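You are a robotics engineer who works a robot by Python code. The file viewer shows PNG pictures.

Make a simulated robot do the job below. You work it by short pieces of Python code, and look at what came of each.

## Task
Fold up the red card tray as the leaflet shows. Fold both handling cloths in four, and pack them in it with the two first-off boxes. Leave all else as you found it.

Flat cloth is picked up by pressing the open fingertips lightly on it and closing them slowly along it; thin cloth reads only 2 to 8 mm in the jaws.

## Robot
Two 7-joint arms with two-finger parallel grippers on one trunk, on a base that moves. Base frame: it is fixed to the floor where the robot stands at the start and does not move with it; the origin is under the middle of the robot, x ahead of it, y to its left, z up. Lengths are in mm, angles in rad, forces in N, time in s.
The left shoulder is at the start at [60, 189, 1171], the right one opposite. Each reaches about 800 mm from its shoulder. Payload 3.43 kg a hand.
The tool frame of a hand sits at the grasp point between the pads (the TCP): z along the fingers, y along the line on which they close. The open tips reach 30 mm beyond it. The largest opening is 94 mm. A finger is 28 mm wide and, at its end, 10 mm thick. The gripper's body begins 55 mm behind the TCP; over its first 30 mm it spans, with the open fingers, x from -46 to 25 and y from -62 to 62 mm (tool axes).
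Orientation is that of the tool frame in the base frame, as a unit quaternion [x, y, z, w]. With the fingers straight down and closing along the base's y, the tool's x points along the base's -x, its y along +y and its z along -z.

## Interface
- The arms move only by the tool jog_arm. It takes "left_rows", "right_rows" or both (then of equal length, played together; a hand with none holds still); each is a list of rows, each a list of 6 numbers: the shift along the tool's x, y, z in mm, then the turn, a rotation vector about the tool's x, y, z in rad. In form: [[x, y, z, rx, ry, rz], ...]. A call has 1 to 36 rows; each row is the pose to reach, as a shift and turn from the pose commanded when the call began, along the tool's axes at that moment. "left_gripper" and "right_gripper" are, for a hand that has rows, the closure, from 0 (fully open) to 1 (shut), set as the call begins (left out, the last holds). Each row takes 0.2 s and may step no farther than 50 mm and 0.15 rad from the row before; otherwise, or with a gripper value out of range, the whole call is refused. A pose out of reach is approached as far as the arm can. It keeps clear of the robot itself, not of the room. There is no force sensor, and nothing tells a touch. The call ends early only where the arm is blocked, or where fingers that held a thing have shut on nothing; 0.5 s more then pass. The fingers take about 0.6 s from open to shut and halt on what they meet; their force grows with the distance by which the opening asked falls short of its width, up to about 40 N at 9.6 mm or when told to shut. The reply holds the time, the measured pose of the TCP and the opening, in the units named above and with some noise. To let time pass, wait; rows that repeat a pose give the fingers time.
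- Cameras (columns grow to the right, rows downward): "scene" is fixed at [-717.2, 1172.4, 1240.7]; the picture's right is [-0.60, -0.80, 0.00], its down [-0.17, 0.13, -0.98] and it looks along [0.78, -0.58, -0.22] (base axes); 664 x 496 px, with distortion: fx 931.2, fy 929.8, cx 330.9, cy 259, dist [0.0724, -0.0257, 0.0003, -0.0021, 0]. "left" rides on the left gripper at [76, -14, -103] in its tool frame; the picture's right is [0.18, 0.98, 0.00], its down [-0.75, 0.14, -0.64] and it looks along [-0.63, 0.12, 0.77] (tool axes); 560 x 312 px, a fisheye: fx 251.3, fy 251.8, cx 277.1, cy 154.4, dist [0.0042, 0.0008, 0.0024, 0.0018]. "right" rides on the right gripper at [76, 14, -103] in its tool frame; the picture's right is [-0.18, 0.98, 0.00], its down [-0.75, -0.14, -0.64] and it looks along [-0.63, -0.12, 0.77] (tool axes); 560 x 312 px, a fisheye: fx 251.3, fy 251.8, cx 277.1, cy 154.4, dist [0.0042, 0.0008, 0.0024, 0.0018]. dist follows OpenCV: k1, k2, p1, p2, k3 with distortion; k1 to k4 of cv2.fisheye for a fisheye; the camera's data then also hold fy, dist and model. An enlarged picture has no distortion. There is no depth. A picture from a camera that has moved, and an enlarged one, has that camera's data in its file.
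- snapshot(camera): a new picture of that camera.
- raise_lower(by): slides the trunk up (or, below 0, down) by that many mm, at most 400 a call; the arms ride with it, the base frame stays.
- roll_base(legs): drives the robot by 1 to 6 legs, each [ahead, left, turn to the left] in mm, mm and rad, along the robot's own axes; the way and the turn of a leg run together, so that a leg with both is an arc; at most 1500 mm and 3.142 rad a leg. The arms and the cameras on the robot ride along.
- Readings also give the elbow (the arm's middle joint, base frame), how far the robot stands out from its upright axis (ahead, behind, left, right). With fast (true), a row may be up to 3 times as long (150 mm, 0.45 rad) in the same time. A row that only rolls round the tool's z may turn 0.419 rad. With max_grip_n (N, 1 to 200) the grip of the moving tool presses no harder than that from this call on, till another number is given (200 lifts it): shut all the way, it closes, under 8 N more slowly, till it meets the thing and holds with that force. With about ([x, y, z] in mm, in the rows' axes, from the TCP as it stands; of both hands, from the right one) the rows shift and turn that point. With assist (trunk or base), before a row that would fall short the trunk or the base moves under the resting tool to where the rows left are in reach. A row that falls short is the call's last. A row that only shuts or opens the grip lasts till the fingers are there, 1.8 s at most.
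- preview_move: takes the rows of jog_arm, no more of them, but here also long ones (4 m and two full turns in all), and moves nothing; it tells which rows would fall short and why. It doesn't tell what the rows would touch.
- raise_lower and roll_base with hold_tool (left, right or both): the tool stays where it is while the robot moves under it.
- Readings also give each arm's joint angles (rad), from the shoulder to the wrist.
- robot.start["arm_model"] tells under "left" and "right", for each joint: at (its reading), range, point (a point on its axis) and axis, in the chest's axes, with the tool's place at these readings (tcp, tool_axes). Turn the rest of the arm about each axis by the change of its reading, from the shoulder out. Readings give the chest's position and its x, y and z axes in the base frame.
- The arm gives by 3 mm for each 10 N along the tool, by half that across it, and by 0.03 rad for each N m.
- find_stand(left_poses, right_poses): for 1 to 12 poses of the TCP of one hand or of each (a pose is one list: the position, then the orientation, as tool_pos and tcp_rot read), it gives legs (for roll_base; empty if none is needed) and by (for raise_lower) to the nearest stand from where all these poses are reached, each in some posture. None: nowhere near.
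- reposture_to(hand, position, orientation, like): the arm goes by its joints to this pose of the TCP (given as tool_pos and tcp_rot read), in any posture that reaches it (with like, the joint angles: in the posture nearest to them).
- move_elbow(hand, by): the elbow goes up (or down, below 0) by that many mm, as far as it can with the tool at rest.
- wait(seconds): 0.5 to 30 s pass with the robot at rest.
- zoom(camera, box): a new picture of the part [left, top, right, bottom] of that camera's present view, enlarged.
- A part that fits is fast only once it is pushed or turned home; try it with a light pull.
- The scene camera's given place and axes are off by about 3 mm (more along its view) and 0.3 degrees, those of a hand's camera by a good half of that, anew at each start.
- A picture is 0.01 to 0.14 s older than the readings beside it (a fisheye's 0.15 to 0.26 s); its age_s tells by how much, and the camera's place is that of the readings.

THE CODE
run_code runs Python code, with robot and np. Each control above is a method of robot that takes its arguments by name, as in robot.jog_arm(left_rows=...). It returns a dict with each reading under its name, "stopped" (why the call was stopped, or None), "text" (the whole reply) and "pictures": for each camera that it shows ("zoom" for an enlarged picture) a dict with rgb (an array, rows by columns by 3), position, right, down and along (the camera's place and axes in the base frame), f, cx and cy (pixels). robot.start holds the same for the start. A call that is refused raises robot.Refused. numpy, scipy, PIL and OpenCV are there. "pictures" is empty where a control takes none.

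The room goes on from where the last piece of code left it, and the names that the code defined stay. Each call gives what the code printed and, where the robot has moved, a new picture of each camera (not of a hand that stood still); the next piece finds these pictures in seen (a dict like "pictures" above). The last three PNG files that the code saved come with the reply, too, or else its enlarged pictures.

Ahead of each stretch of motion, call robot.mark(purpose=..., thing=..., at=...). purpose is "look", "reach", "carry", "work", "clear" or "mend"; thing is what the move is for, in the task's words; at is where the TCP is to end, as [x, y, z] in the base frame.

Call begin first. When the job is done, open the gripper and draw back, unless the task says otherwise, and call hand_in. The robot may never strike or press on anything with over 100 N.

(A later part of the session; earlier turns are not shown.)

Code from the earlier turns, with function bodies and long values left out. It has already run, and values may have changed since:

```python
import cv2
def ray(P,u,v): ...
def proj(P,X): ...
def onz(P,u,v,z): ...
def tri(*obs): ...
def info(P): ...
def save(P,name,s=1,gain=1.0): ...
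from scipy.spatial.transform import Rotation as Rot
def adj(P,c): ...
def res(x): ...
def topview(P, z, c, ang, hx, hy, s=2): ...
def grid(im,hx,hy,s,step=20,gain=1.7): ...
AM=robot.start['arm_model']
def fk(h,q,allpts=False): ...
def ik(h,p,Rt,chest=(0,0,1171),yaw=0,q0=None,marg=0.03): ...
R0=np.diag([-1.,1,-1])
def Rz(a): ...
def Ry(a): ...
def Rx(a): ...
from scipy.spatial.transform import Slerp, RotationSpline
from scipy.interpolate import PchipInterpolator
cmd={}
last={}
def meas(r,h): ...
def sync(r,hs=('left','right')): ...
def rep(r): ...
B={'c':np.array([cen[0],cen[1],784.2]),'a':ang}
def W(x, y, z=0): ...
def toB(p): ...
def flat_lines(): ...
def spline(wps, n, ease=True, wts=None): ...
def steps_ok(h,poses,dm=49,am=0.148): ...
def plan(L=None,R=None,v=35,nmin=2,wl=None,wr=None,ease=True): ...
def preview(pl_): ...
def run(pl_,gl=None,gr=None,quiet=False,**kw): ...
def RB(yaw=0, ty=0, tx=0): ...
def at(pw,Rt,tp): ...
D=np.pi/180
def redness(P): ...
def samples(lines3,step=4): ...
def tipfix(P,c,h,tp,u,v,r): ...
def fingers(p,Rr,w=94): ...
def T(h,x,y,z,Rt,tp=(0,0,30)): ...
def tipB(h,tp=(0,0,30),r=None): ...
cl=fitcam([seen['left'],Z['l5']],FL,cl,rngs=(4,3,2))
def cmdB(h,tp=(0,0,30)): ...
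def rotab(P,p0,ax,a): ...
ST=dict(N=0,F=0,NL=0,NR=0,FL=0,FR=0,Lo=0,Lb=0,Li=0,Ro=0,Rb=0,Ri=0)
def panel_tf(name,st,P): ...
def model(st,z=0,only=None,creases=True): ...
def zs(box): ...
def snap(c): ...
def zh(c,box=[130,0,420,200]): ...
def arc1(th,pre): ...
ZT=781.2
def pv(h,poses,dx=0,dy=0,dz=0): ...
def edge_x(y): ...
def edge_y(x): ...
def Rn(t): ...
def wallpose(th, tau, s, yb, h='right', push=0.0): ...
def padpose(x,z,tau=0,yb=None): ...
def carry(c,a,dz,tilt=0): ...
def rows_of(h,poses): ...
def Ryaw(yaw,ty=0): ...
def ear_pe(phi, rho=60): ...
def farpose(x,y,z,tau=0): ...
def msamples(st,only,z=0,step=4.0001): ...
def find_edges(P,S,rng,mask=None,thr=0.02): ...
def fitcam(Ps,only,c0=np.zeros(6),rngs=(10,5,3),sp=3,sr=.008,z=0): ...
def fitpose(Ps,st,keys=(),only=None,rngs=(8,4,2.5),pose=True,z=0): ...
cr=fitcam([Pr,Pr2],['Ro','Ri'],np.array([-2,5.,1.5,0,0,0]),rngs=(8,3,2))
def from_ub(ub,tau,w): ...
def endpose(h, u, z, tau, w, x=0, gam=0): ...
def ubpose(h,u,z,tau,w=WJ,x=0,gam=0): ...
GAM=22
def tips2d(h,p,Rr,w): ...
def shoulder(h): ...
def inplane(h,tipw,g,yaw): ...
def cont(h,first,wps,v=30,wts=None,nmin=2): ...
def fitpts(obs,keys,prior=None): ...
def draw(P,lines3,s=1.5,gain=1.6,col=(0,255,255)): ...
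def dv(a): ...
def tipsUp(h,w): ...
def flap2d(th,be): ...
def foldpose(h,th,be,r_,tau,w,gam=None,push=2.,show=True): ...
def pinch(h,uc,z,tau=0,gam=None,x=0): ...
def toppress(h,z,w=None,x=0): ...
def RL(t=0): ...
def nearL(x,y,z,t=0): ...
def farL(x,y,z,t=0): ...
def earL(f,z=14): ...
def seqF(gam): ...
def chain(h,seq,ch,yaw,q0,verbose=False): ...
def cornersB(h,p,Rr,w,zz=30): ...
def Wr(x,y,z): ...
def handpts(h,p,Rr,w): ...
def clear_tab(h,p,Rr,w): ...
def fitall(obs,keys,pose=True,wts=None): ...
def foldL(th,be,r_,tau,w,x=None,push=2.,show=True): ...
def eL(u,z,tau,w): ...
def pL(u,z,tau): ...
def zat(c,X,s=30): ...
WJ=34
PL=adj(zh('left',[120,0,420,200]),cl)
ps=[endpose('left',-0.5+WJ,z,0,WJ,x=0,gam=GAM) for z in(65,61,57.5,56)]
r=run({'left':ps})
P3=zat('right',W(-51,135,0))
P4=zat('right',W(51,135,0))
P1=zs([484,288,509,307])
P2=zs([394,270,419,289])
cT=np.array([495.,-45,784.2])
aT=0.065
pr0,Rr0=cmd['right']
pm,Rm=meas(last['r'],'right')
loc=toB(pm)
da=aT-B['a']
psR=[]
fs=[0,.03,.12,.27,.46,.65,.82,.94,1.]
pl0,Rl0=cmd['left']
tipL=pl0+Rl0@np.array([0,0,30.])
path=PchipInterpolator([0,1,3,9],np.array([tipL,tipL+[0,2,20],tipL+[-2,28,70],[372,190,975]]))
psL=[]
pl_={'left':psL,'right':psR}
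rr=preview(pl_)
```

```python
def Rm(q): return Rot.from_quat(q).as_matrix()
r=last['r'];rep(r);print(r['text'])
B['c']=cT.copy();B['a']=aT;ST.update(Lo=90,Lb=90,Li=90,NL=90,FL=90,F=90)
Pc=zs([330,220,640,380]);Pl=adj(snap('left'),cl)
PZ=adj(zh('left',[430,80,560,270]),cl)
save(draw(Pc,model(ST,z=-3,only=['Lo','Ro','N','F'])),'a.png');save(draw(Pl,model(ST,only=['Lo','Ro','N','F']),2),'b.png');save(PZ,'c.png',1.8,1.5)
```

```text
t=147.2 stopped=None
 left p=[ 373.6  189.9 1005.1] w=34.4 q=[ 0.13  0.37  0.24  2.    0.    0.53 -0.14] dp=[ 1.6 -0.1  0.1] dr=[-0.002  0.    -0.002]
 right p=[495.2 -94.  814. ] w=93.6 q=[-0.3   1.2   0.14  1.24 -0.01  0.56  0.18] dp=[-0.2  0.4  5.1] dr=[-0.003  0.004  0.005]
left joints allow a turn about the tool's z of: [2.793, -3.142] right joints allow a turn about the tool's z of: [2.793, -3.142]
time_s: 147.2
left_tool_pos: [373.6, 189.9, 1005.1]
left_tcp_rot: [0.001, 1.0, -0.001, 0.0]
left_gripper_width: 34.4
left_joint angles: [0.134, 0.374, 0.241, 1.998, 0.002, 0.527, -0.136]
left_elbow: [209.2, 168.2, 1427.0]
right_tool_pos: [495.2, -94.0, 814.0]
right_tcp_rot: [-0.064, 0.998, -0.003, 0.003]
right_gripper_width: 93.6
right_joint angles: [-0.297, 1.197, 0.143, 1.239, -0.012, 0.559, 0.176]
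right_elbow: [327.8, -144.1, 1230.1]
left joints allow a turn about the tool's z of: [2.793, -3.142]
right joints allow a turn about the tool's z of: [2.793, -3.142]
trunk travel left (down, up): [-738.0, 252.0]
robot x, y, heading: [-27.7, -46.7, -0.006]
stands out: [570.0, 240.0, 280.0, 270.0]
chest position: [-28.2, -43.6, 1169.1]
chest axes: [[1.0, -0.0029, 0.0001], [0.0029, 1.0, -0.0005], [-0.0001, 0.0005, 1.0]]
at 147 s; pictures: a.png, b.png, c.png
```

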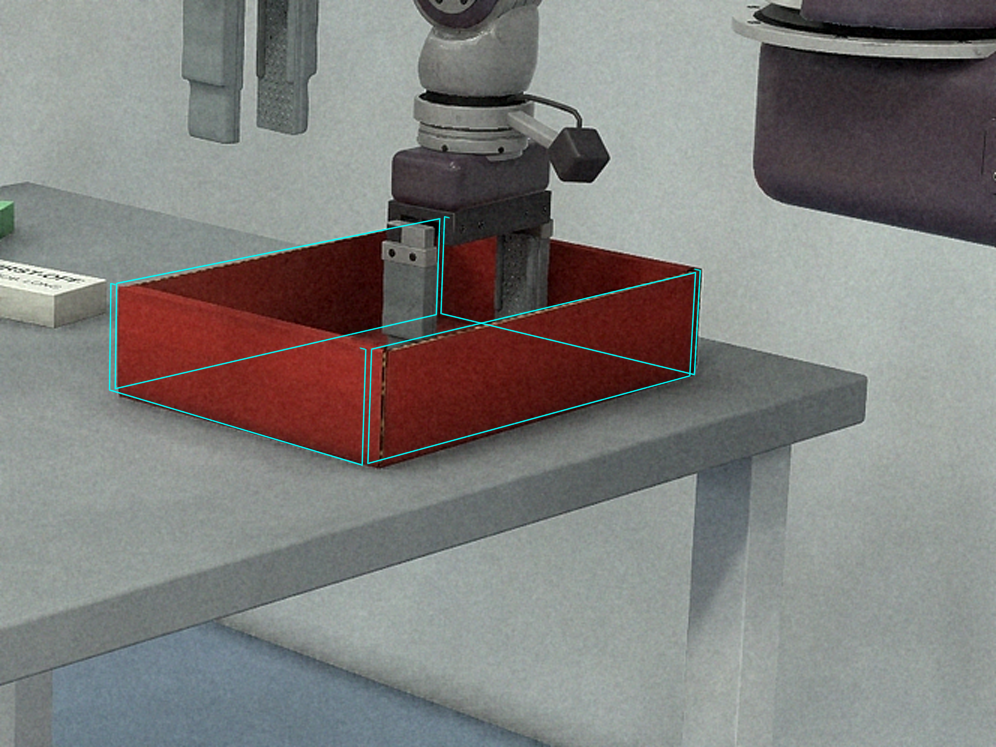

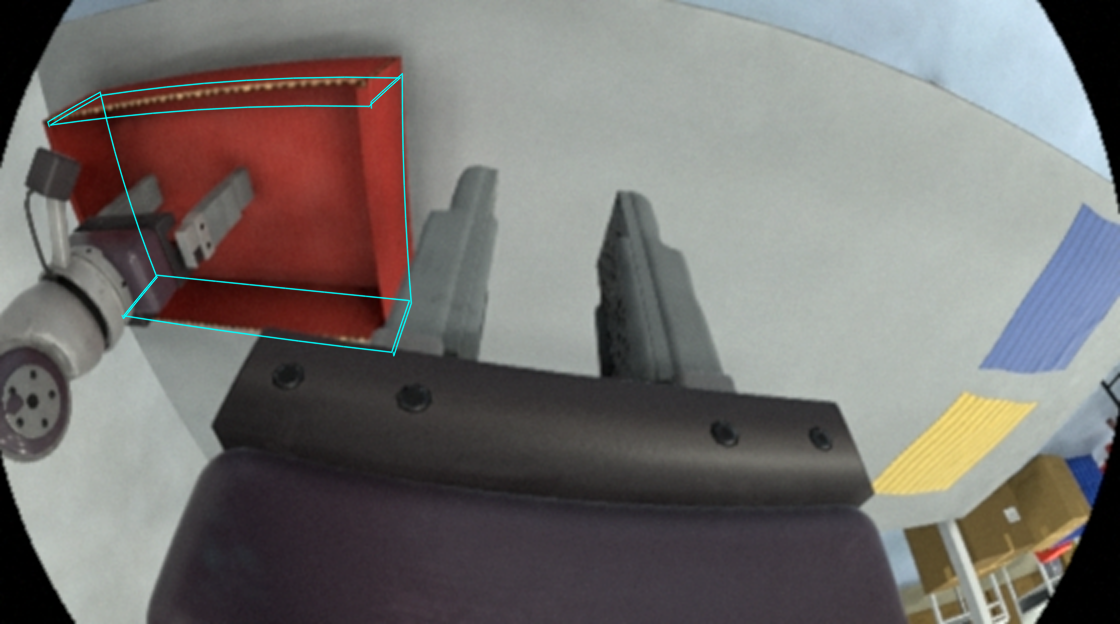

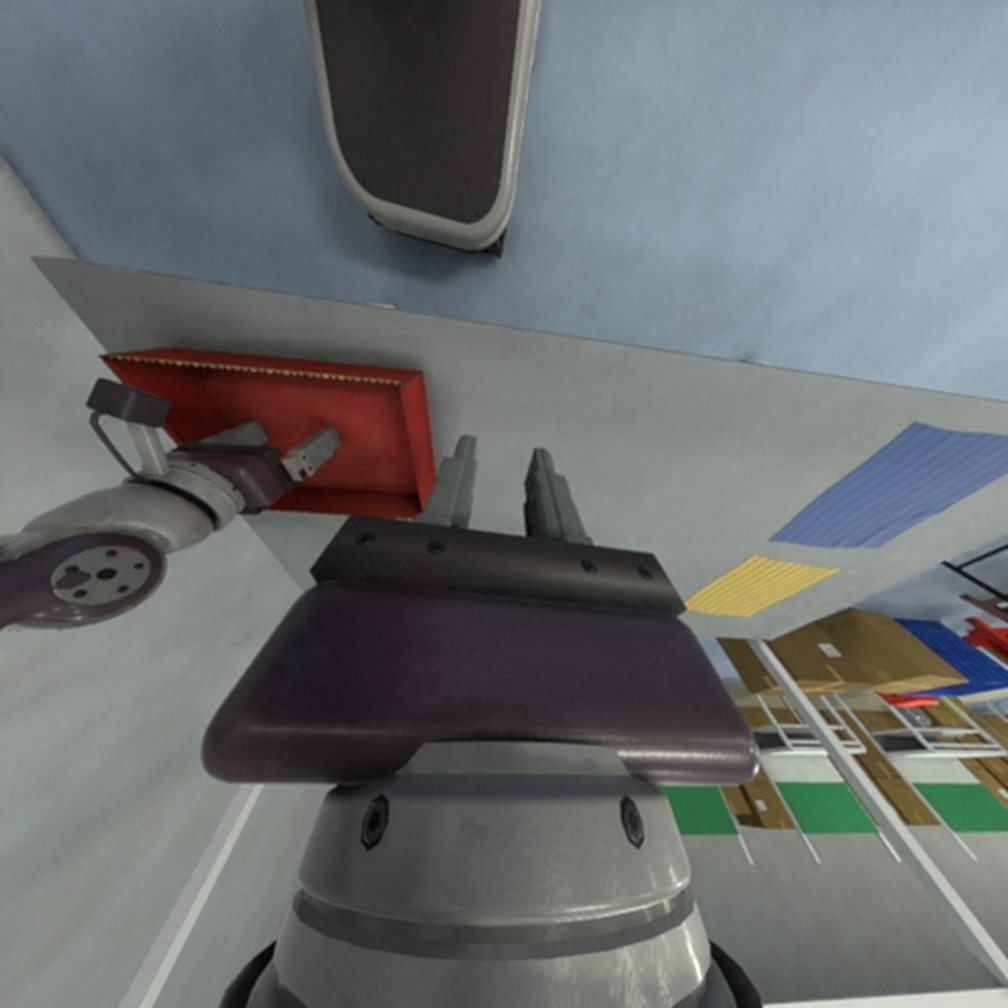

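```python
k=1/1.8
for n,(u,v) in dict(bNR=(915,421),bFR=(770,541),bFL=(876,547),yNR=(754,555),yNL=(838,570),yFR=(686,610),yFL=(747,616),tL1=(1008,543),tL2=(770,639),tF1=(1008,402),tF2=(600,337),tF3=(31,256)).items():
    print(n,onz(PZ,u*k,v*k,ZT).round())
print('foot',onz(PZ,747*k,359*k,0).round(),onz(PZ,380*k,305*k,0).round())
tv=topview(PZ,ZT,(600,750),0,480,560,1)
save(tv,'a.png',1,1.5)
P=zs([0,300,220,496]);save(P,'b.png',1.3,1.6)
fitpose([zs([350,240,570,350])],ST,only=['Lo','N'],rngs=(16,8,4),z=-3);print(B)
```

```text
bNR [313. 758. 781.]
bFR [563. 788. 781.]
bFL [ 537. 1024.  781.]
yNR [609. 796. 781.]
yNL [ 620. 1036.  781.]
yFR [867. 824. 781.]
yFL [ 865. 1027.  781.]
tL1 [ 475. 1273.  781.]
tL2 [ 999. 1251.  781.]
tF1 [271. 844. 781.]
tF2 [305. 288. 781.]
tF3 [ 347. -283.  781.]
foot [ 281. 1166.    0.] [ 382. -269.    0.]
moved [-5.98  0.35  1.85] {} n 105 med 0.02
{'c': array([489.024, -44.65 , 784.2  ]), 'a': np.float64(0.09735377487388519)}
at 147 s; pictures: a.png, b.png
```

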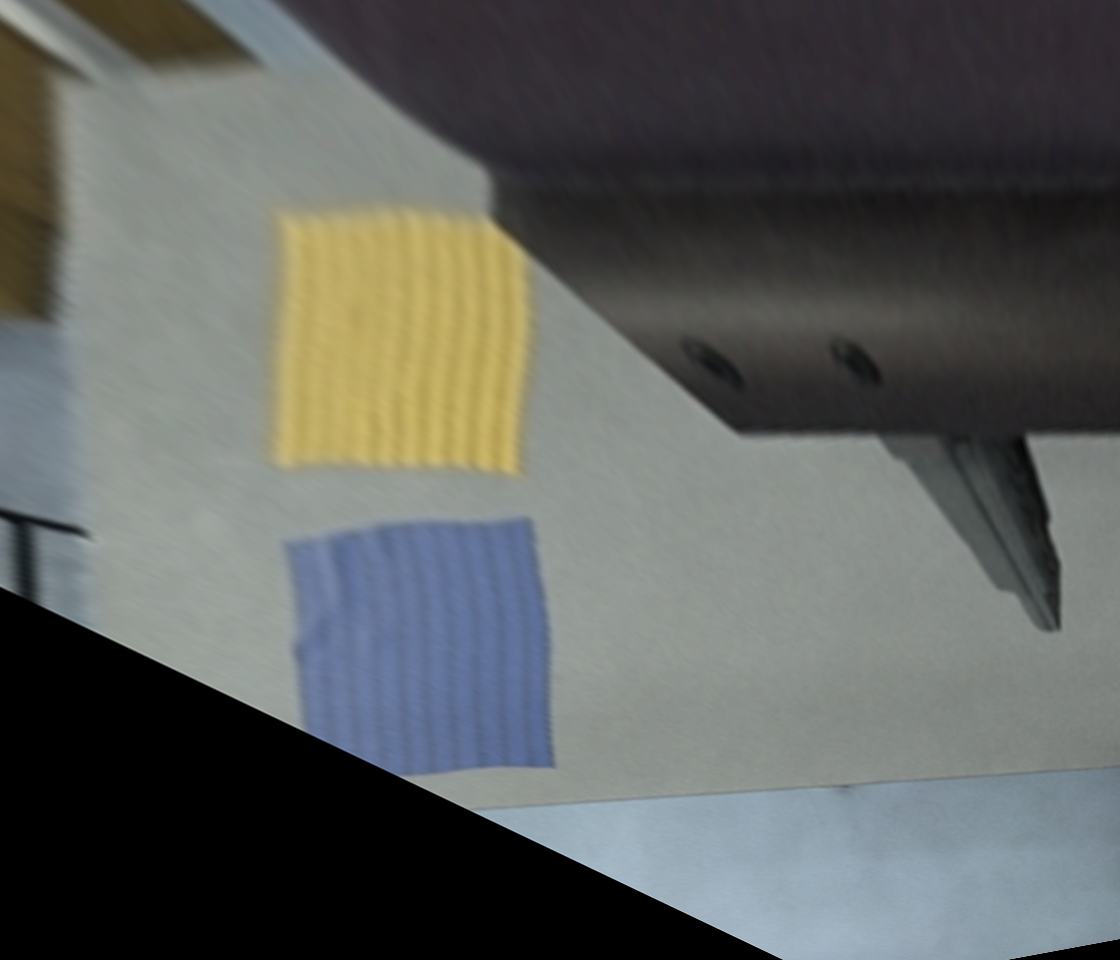

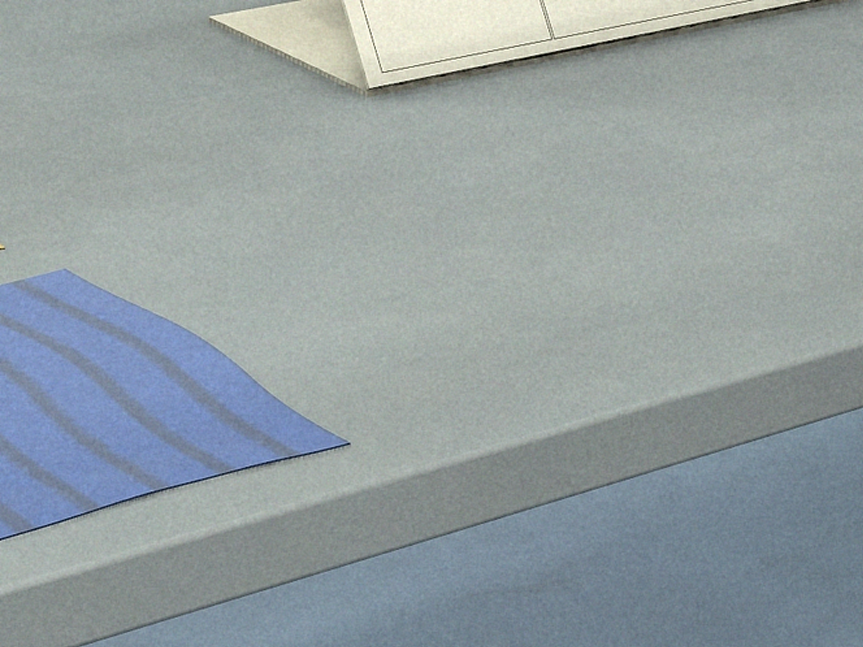

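```python
def RW(yaw=0,ly=0,lx=0): # tool down, yawed, then leaned: ly>0 fingers point forward (+x), lx>0 fingers point left (+y)
    return Rx(lx*D)@Ry(-ly*D)@Rz(yaw)@R0
def tip(x,y,z,Rt): return at([x,y,ZT+z],Rt,[0,0,30])
for bx in(120,150,180):
  for cz in(1169,1120,1080):
    ch=np.array([bx,900,cz],float);o=[]
    for nm,g in dict(bpick=tip(420,985,0,RW(-1.5)),bup=tip(420,985,140,RW(-1.5)),blay=tip(525,985,8,RW(-1.5,-25)),blay2=tip(440,985,8,RW(-1.5,20)),ypick=tip(745,1000,0,RW(-1.6)),yup=tip(745,1000,140,RW(-1.6,10)),ylay=tip(630,1000,8,RW(-1.6,30))).items():
        q,e=ik('left',g[0],g[1],chest=ch,q0=[-0.2,0.7,0.5,1.7,0,0.2,-1.3]);lo,hi=np.array(AM['left']['range']).T
        o.append('%s e%.0f m%.2f(j%d)'%(nm,e,np.minimum(q-lo,hi-q).min(),np.minimum(q-lo,hi-q).argmin()+1))
    print(bx,cz,o)
def pq(g): return [float(v) for v in np.r_[g[0],Rot.from_matrix(g[1]).as_quat()]]
rr=robot.find_stand(left_poses=[pq(tip(420,985,0,RW(-1.5))),pq(tip(420,985,140,RW(-1.5))),pq(tip(745,1000,0,RW(-1.6))),pq(tip(630,1000,8,RW(-1.6,30)))],right_poses=[pq(tip(435,805,0,RW(1.65))),pq(tip(435,805,140,RW(1.65))),pq(tip(740,820,0,RW(1.55))),pq(tip(630,820,8,RW(1.55,30)))])
print(rr['text'])
```

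```text
120 1169 ['bpick e0 m0.68(j4)', 'bup e0 m0.39(j4)', 'blay e0 m0.07(j6)', 'blay2 e0 m0.61(j4)', 'ypick e8 m0.03(j6)', 'yup e0 m0.20(j6)', 'ylay e0 m0.96(j4)']
120 1120 ['bpick e0 m0.55(j4)', 'bup e0 m0.34(j4)', 'blay e0 m0.03(j6)', 'blay2 e0 m0.45(j4)', 'ypick e8 m0.03(j6)', 'yup e0 m0.10(j6)', 'ylay e0 m0.83(j4)']
120 1080 ['bpick e0 m0.47(j4)', 'bup e0 m0.33(j4)', 'blay e4 m0.03(j6)', 'blay2 e0 m0.32(j4)', 'ypick e10 m0.03(j6)', 'yup e0 m0.03(j6)', 'ylay e0 m0.73(j4)']
150 1169 ['bpick e0 m0.62(j4)', 'bup e0 m0.29(j4)', 'blay e0 m0.17(j6)', 'blay2 e0 m0.57(j4)', 'ypick e0 m0.11(j6)', 'yup e0 m0.31(j6)', 'ylay e0 m0.89(j4)']
150 1120 ['bpick e0 m0.48(j4)', 'bup e0 m0.24(j4)', 'blay e0 m0.11(j6)', 'blay2 e0 m0.40(j4)', 'ypick e0 m0.09(j6)', 'yup e0 m0.21(j6)', 'ylay e0 m0.76(j4)']
150 1080 ['bpick e0 m0.44(j4)', 'bup e0 m0.23(j4)', 'blay e0 m0.05(j6)', 'blay2 e0 m0.26(j4)', 'ypick e0 m0.05(j6)', 'yup e0 m0.12(j6)', 'ylay e0 m0.66(j4)']
180 1169 ['bpick e0 m0.57(j4)', 'bup e0 m0.20(j4)', 'blay e0 m0.26(j6)', 'blay2 e0 m0.54(j4)', 'ypick e0 m0.26(j6)', 'yup e0 m0.40(j6)', 'ylay e0 m0.83(j4)']
180 1120 ['bpick e0 m0.42(j4)', 'bup e0 m0.15(j4)', 'blay e0 m0.20(j6)', 'blay2 e0 m0.36(j4)', 'ypick e0 m0.22(j6)', 'yup e0 m0.30(j6)', 'ylay e0 m0.70(j4)']
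180 1080 ['bpick e0 m0.31(j4)', 'bup e0 m0.13(j4)', 'blay e0 m0.14(j6)', 'blay2 e0 m0.21(j4)', 'ypick e0 m0.17(j6)', 'yup e0 m0.20(j6)', 'ylay e0 m0.59(j4)']
legs: [[225.0, 825.0, 0.0], [0.0, 0.0, 0.262]]
by: -100.0
at 147 s; pictures: scene
```

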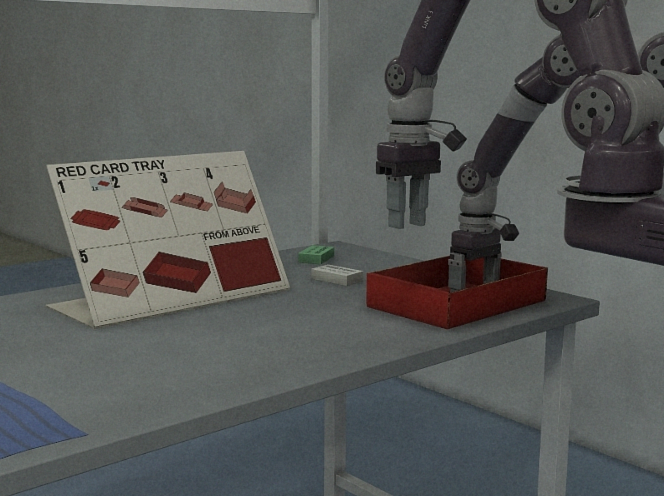

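```python
r=last['r'];pr,Rr_=meas(r,'right');ch=np.array(r['chest position'])
n=13
yawR0=np.arctan2(Rr_[0,1]*-1,Rr_[1,1]);print(yawR0)
pathR=PchipInterpolator([0,3,6,n],np.array([pr,pr+[-2,-3,62],pr+[-30,-28,125],[ch[0]+405,ch[1]-135,ZT+205]]))
pl0=cmd['left'][0]
pathL=PchipInterpolator([0,n],np.array([pl0,[ch[0]+405,ch[1]+135,ZT+205]]))
f=np.interp(np.arange(1,n+1),[0,1,12,13],[0,.03,.97,1])
psR=[(pathR(i+1),RW(yawR0+f[i]*(np.pi/2+.05-yawR0))) for i in range(n)]
psL=[(pathL(i+1),RW(-f[i]*(np.pi/2-.09))) for i in range(n)]
pl_={'left':psL,'right':psR};print(steps_ok('left',psL),steps_ok('right',psR));rr=preview(pl_)
for p,Rr in psR[:6]:
    c=cornersB('right',p,Rr,94);print(c.min(0).round(),c.max(0).round())
if steps_ok('left',psL) and steps_ok('right',psR) and 'every row' in rr['text']:
    robot.mark(purpose='clear',thing='red card tray',at=[float(v) for v in psR[-1][0]])
    r=run(pl_,gl=1-56/94,gr=1-56/94)
    Pr=adj(snap('right'),cr);Pl=adj(snap('left'),cl)
    save(draw(Pr,model(ST,only=['Lo','Ro','N','F']),2),'a.png');save(draw(Pl,model(ST,only=['Lo','Ro','N','F']),2),'b.png')
```

```text
0.128063279307687
True True
preview: every row is in reach
[ -20. -106.   22.] [17.  9. 22.]
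[ -27. -108.   43.] [23.  9. 43.]
[ -35. -109.   64.] [28.  7. 64.]
[ -47. -113.   87.] [28.  1. 87.]
[ -64. -120.  110.] [ 22.  -9. 110.]
[ -82. -125.  127.] [ 14. -21. 127.]
t=151.0 stopped=None
 left p=[377.2  90.8 986.1] w=56.0 q=[-0.15  0.41  0.28  1.97 -0.    0.48 -1.32] dp=[ 0.4 -0.6 -0.1] dr=[0.003 0.    0.005]
 right p=[ 377.  -179.6  986.8] w=57.2 q=[-0.16  0.41  0.27  1.97 -0.    0.48 -1.46] dp=[ 0.2 -1.   0.6] dr=[-0.003 -0.    -0.002]
left joints allow a turn about the tool's z of: [1.571, -4.189] right joints allow a turn about the tool's z of: [4.363, -1.396]
at 151 s; pictures: scene, right, left, a.png, b.png
```

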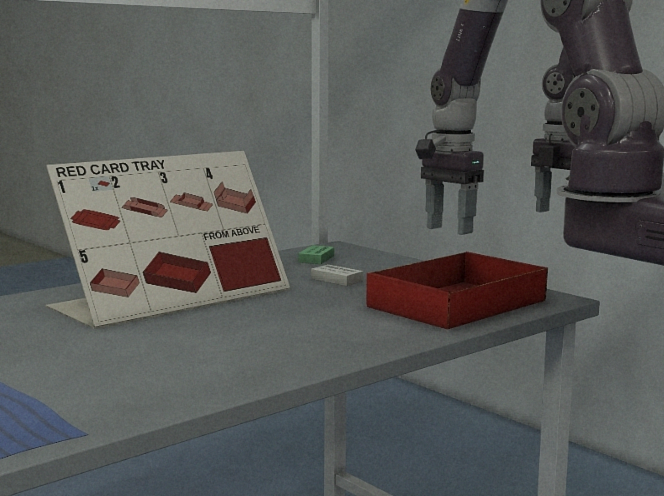

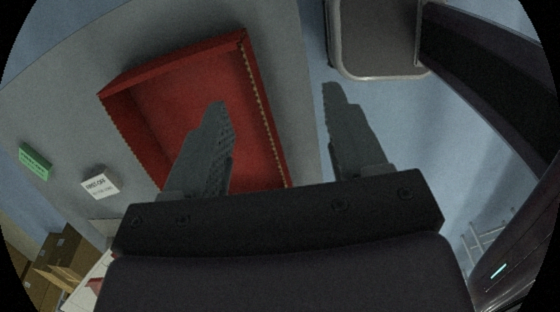

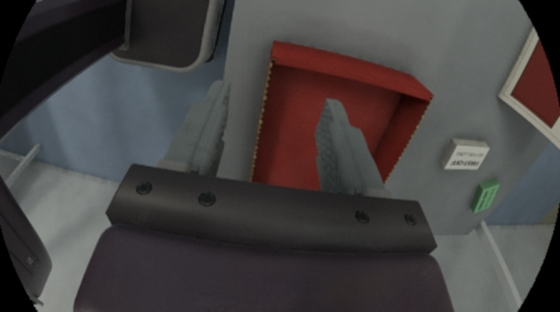

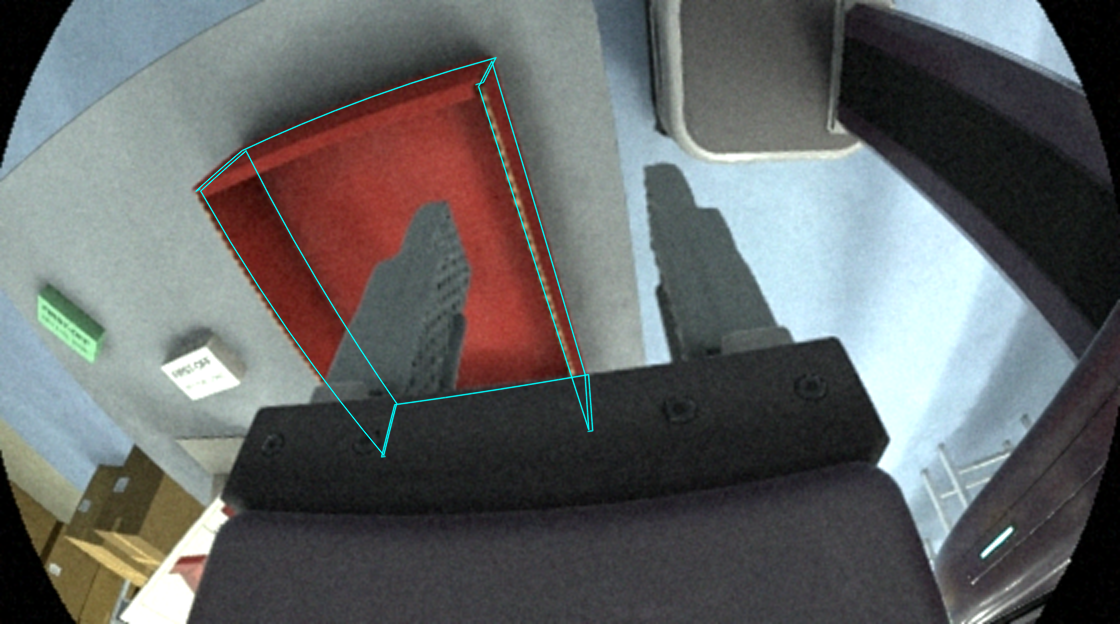

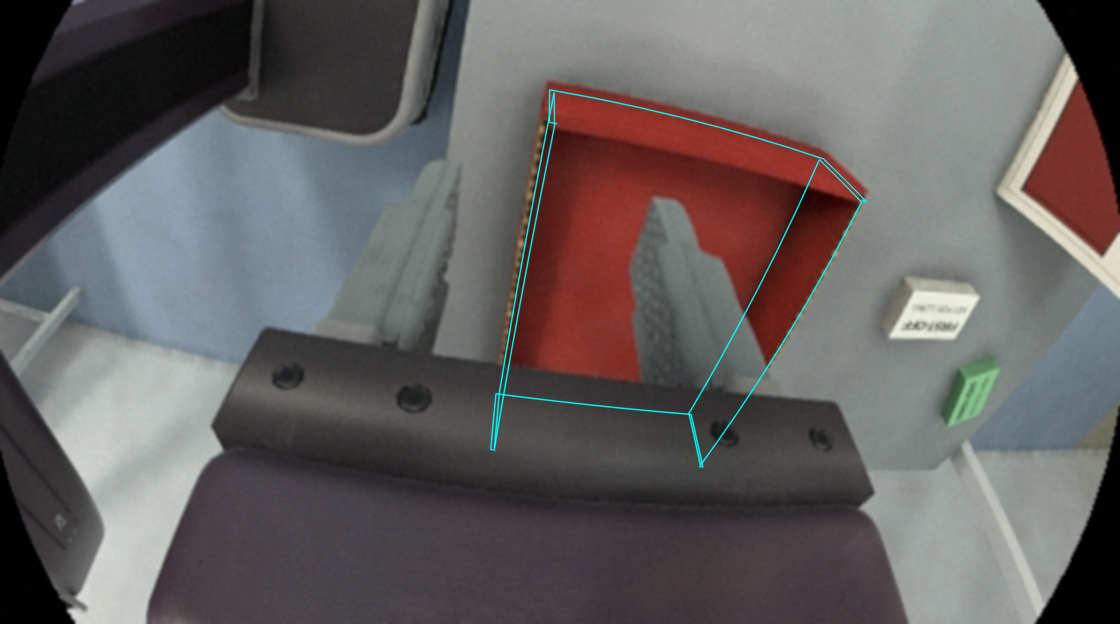

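```python
ZB={}
ZB['lw']=zat('left',[774,22,795],30);ZB['lg']=zat('left',[958,-60,795],24);ZB['rw']=zat('right',[774,22,795],28);ZB['rg']=zat('right',[958,-60,795],26)
def sq(P): return cv2.resize(P['rgb'],(560,560))
print({k:v['rgb'].shape for k,v in ZB.items()})
save(np.hstack([sq(ZB['lw']),sq(ZB['lg'])]),'a.png',1,1.2);save(np.hstack([sq(ZB['rw']),sq(ZB['rg'])]),'b.png',1,1.2)
print('column foot',[onz(Pr,u/2,v/2,z).round() for u,v in[(835,130),(850,8)] for z in(200,280)])
print('base front',[onz(Pr,u/2,v/2,z).round() for u,v in[(655,60)] for z in(200,280)])
```

```text
{'lw': (560, 560, 3), 'lg': (560, 560, 3), 'rw': (560, 560, 3), 'rg': (560, 560, 3)}
column foot [array([-170.,  106.,  200.]), array([-122.,   74.,  280.]), array([-182., -147.,  200.]), array([-134., -157.,  280.])]
base front [array([204., -49., 200.]), array([219., -67., 280.])]
at 151 s; pictures: a.png, b.png
```

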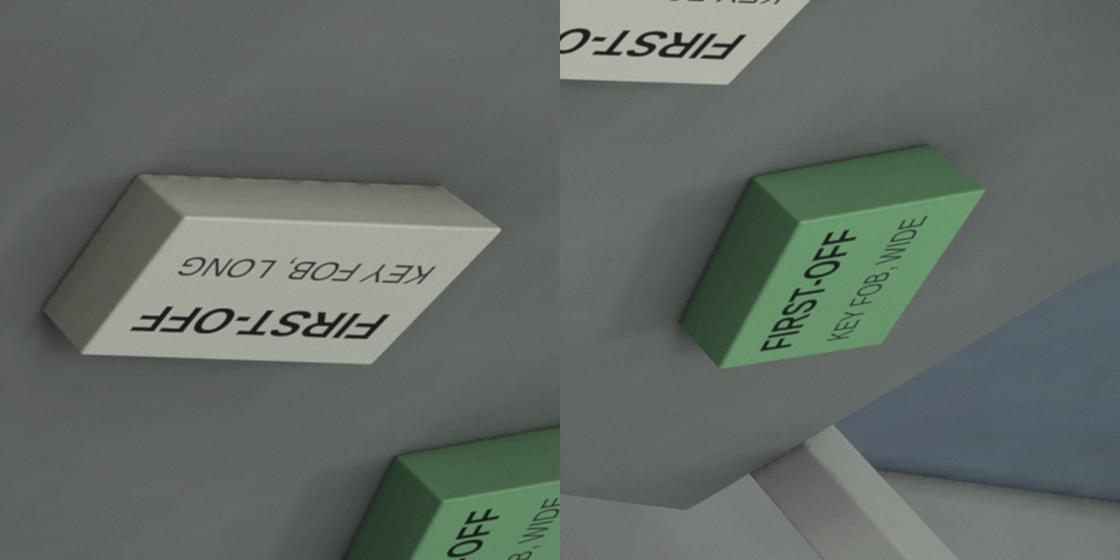

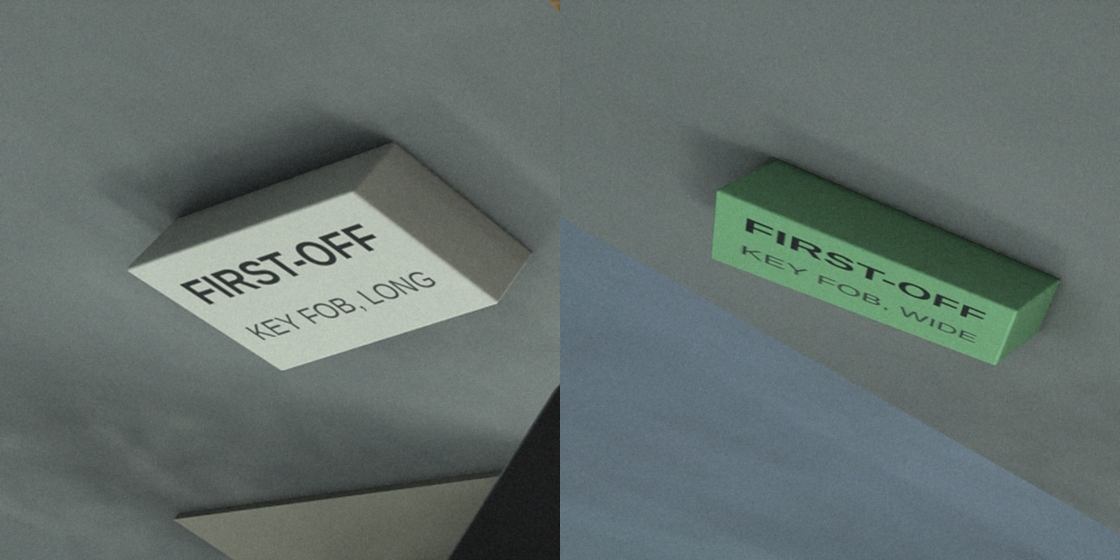

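```python
def tri2(obs):
    A=np.zeros((3,3));b=np.zeros(3);R_=[]
    for P,u,v in obs:
        o,d=ray(P,u,v);d=d/np.linalg.norm(d);M=np.eye(3)-np.outer(d,d);A+=M;b+=M@o;R_.append((o,M))
    X=np.linalg.solve(A,b);return X,max(np.linalg.norm(M@(X-o)) for o,M in R_)
BX={}
BX['w']=np.array([tri2([(ZB['lw'],*a),(ZB['rw'],*b)])[0] for a,b in[((184,217),(497,303)),((501,229),(282,370)),((372,364),(128,270)),((83,353),(356,193))]])
BX['g']=np.array([tri2([(ZB['lg'],*a),(ZB['rg'],*b)])[0] for a,b in[((241,221),(456,311)),((425,190),(436,365)),((323,343),(153,259)),((162,368),(157,191))]])
for k_,v in BX.items(): print(k_,v.round(1),v.mean(0).round(1),np.linalg.norm(v-np.roll(v,1,0),axis=1).round(1))
robot.mark(purpose='reach',thing='blue handling cloth',at=[425.,1030.,986.])
r=robot.roll_base(legs=[[45,940,0]])
rep(r);print(r['chest position'],r['chest axes']);sync(r)
Pr=adj(snap('right'),cr);Pl=adj(snap('left'),cl)
save(Pl,'a.png',2,1.5);save(Pr,'b.png',2,1.5)
save(np.hstack([topview(Pl,ZT+1,(580,900),0,340,200,1.5),topview(Pr,ZT+1,(580,900),0,340,200,1.5)]),'c.png',1,1.5)
```

```text
w [[721.8  41.1 802.7]
 [815.3  63.3 802.2]
 [827.4  10.2 802.9]
 [733.5 -11.3 803.4]] [774.5  25.8 802.8] [53.7 96.1 54.5 96.3]
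g [[ 915.1  -35.9  802.2]
 [ 959.4   -4.9  802.6]
 [1013.3  -82.9  803.1]
 [ 968.6 -114.1  803. ]] [964.1 -59.4 802.7] [94.8 54.1 94.8 54.5]
t=156.0 stopped=None
 left p=[ 428.5 1019.7  986. ] w=56.0 q=[-0.15  0.41  0.28  1.97 -0.    0.48 -1.32] dp=[ 51.7 928.3  -0.2] dr=[0.003 0.    0.001]
 right p=[426.6 749.1 986.7] w=57.2 q=[-0.16  0.41  0.27  1.97 -0.    0.48 -1.46] dp=[ 49.8 927.7   0.5] dr=[ 0.     0.    -0.005]
[24.0, 886.2, 1169.0] [[1.0, -0.0077, -0.0015], [0.0077, 1.0, 0.0009], [0.0015, -0.0009, 1.0]]
at 156 s; pictures: scene, right, left, a.png, b.png, c.png
```

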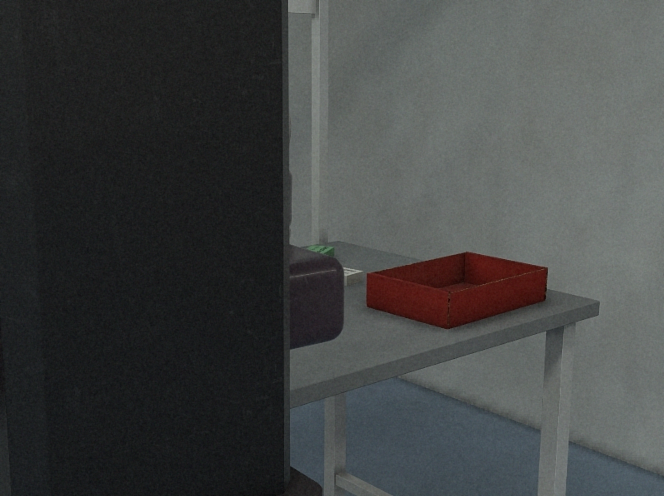

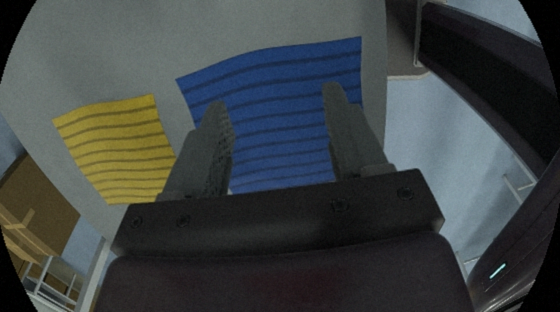

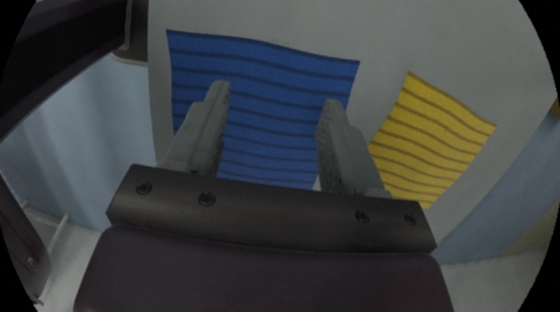

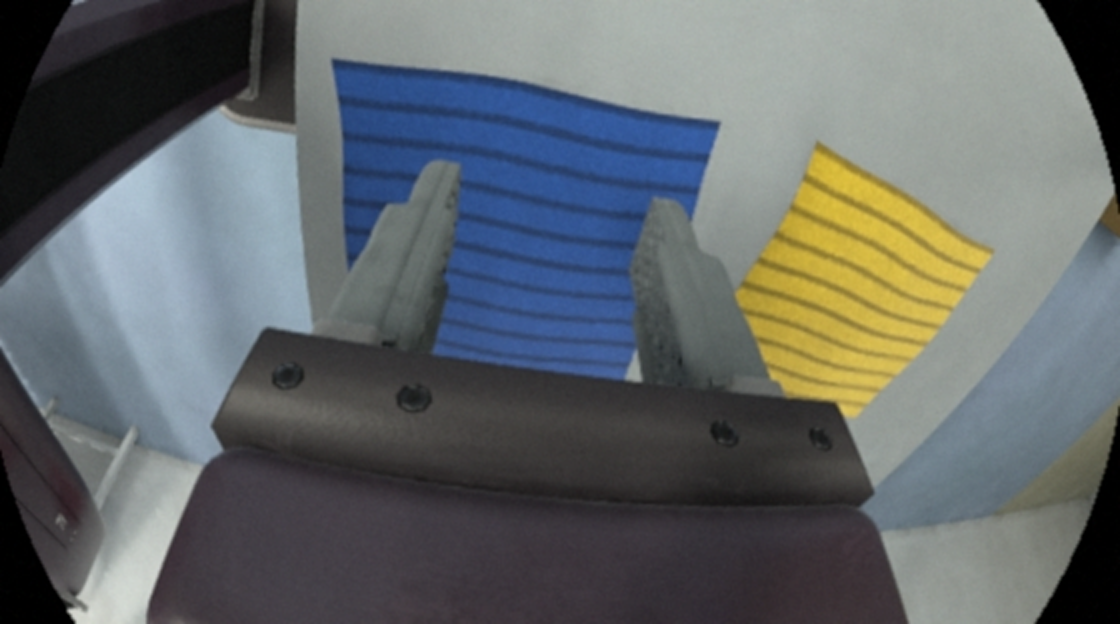

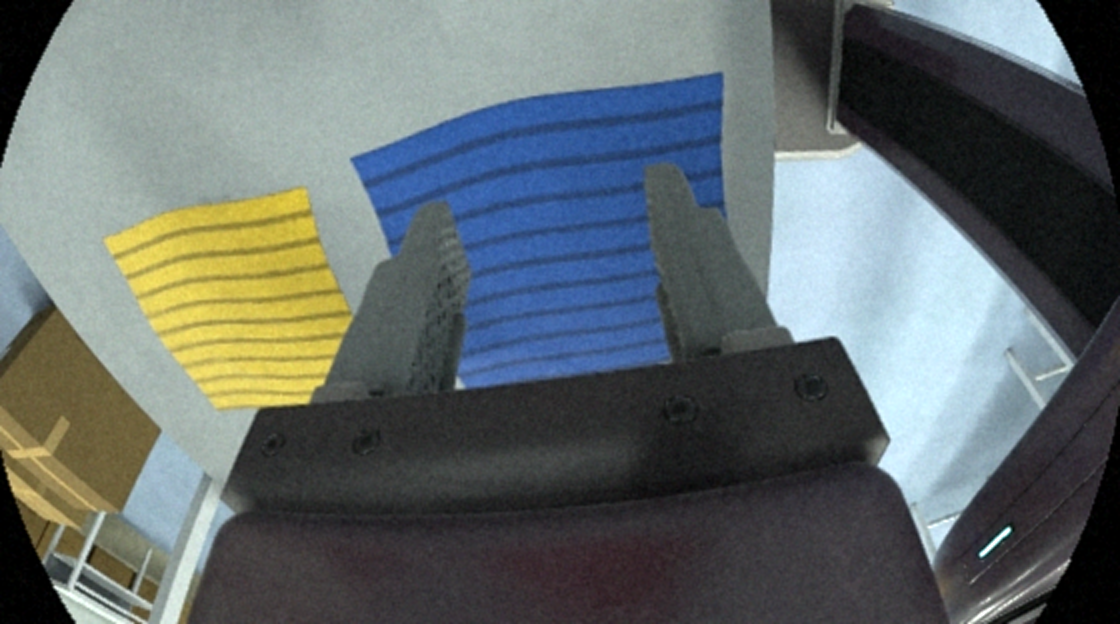

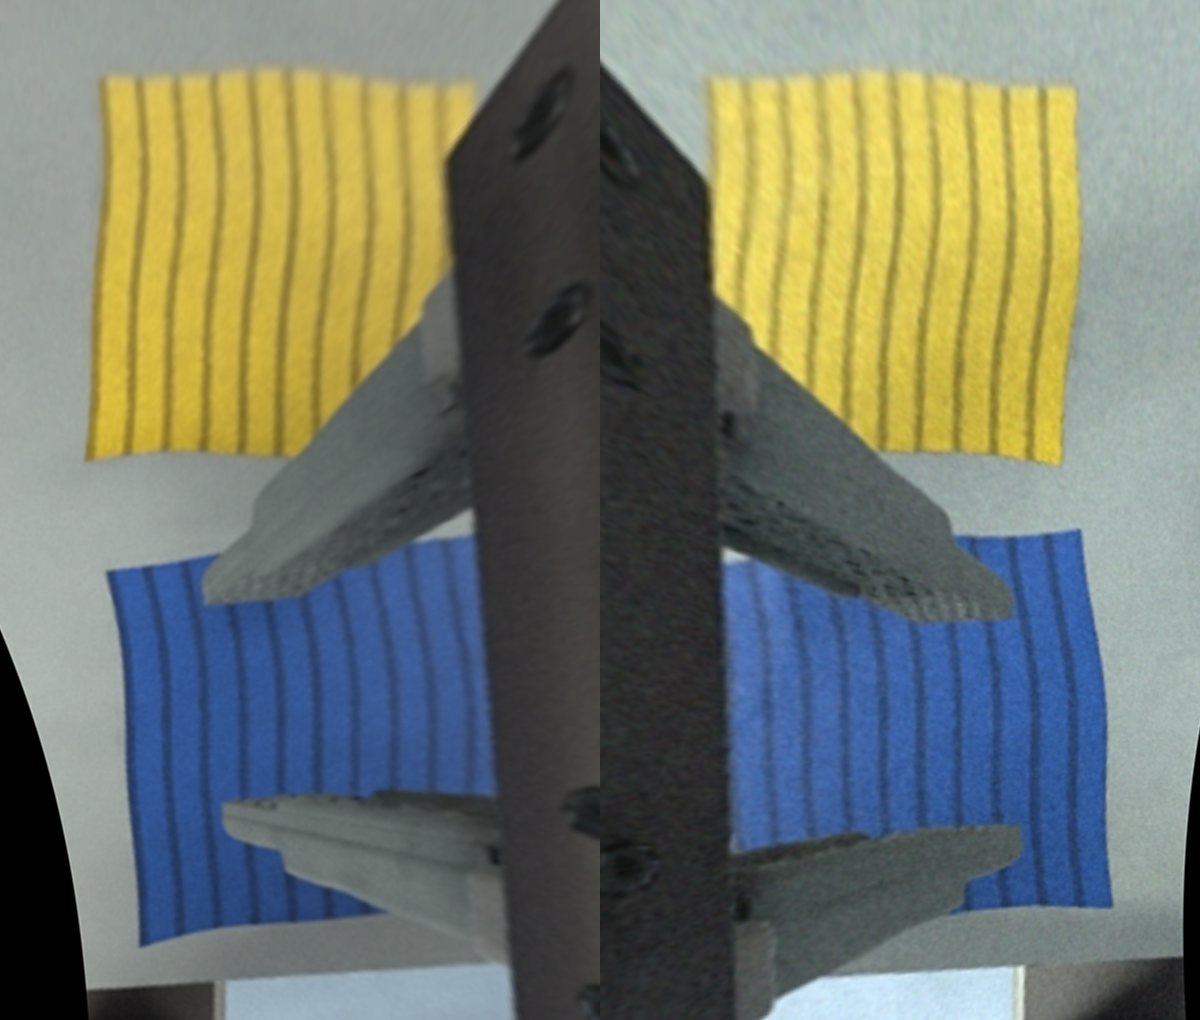

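```python
aB=0.107
zL,zR=2.5,-0.5
gL=tip(420,978,zL,RW(-np.pi/2+aB));gR=tip(438,809,zR,RW(np.pi/2+aB))
def descend(h,g,n=8,slow=(22,7)):
    p0,Ra=cmd[h];dz=p0[2]-g[0][2];m=n-len(slow)-1
    zs_=list(np.interp(np.arange(1,m+1),[0,0.5,m+1],[dz,dz*0.96,slow[0]]))+list(slow)+[0]
    o=[]
    for z in zs_:
        f=np.clip((dz-z)/(dz-slow[0]),0,1);f=f*f*(3-2*f)*0.6+0.4*f
        p=p0+f*(g[0]-p0);p[2]=g[0][2]+z
        o.append((p,Slerp([0,1],Rot.from_matrix([Ra,g[1]]))(f).as_matrix()))
    return o
pl_={'left':descend('left',gL),'right':descend('right',gR)}
print([steps_ok(h,pl_[h]) for h in pl_]);rr=preview(pl_)
if all(steps_ok(h,pl_[h]) for h in pl_) and 'every row' in rr['text']:
    robot.mark(purpose='reach',thing='blue handling cloth',at=[float(v) for v in gL[0]])
    r=run(pl_)
    save(zh('left'),'a.png',1.3,1.6);save(zh('right'),'b.png',1.3,1.6)
```

```text
[True, True]
preview: every row is in reach
t=158.1 stopped=None
 left p=[419.9 978.8 815.4] w=56.0 q=[-0.27  0.84  0.45  1.72 -0.01  0.13 -1.16] dp=[-0.1  0.8  1.7] dr=[0.001 0.001 0.003]
 right p=[438.  809.7 811.5] w=57.2 q=[-0.31  0.9   0.4   1.64 -0.02  0.19 -1.35] dp=[0.  0.7 0.8] dr=[-0.004 -0.002  0.001]
left joints allow a turn about the tool's z of: [1.745, -4.189] right joints allow a turn about the tool's z of: [4.363, -1.571]
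at 158 s; pictures: scene, right, left, a.png, b.png
```

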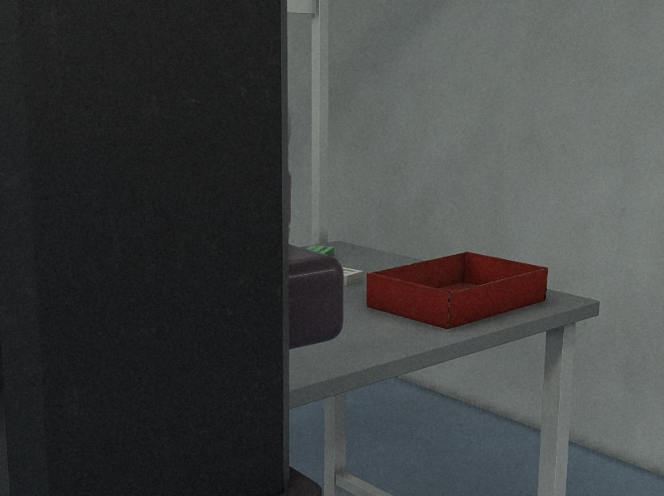

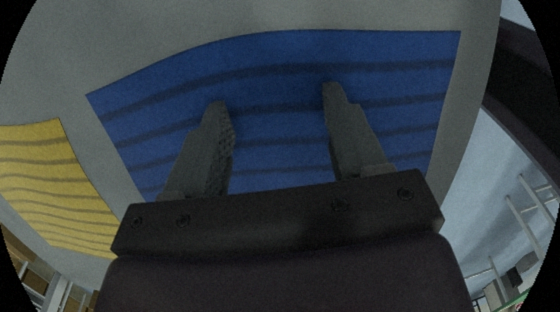

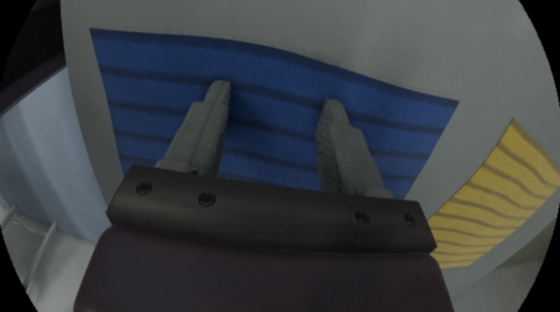

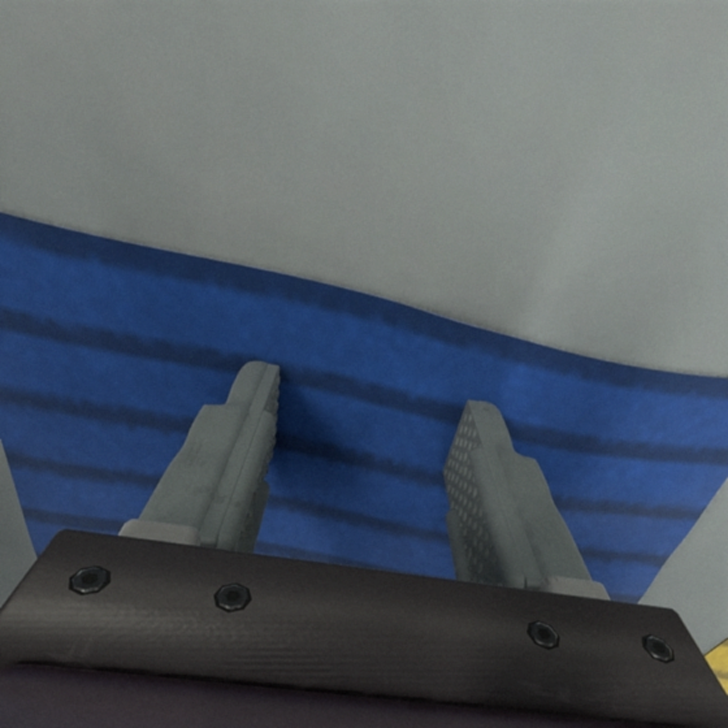

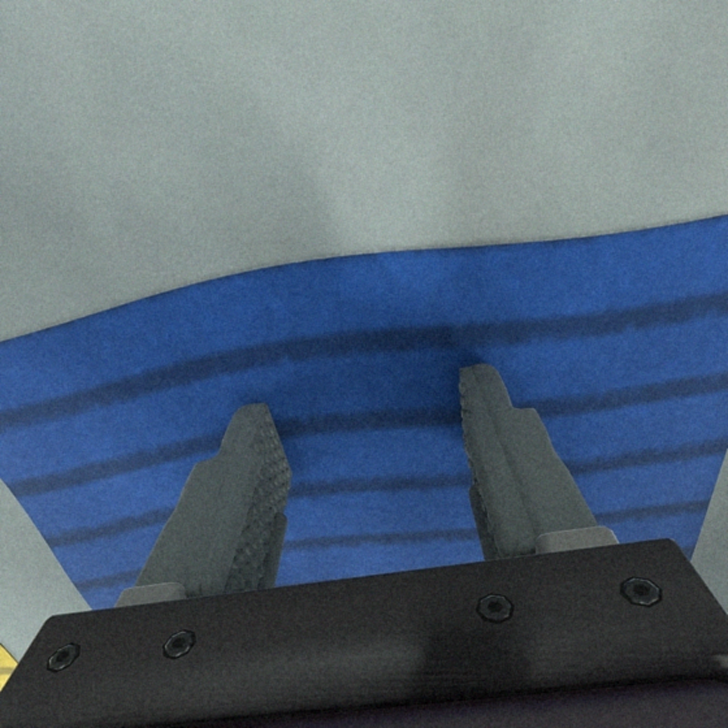

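```python
gR=tip(438,809,-2.2,RW(np.pi/2+aB));gL=tip(420,978,2.2,RW(-np.pi/2+aB))
robot.mark(purpose='work',thing='blue handling cloth',at=[float(v) for v in gL[0]])
r=run({'left':[gL]*6,'right':[gR]*6},gl=1.0,gr=1.0,max_grip_n=7.5)
save(zh('left'),'a.png',1.3,1.6);save(zh('right'),'b.png',1.3,1.6)
Pr=adj(snap('right'),cr);Pl=adj(snap('left'),cl)
save(np.hstack([topview(Pl,ZT+1,(430,900),0,180,180,1.7),topview(Pr,ZT+1,(430,900),0,180,180,1.7)]),'c.png',1,1.5)
```

```text
t=161.7 stopped=None
 left p=[420.4 978.9 815.4] w=7.2 q=[-0.27  0.84  0.45  1.72 -0.01  0.13 -1.17] dp=[0.4 0.9 2. ] dr=[0.003 0.    0.003]
 right p=[439.5 810.2 811.4] w=2.4 q=[-0.31  0.91  0.4   1.64 -0.02  0.19 -1.35] dp=[1.5 1.2 2.4] dr=[-0.003 -0.003 -0.002]
left joints allow a turn about the tool's z of: [1.745, -4.189] right joints allow a turn about the tool's z of: [4.363, -1.571]
at 162 s; pictures: scene, right, left, a.png, b.png, c.png
```

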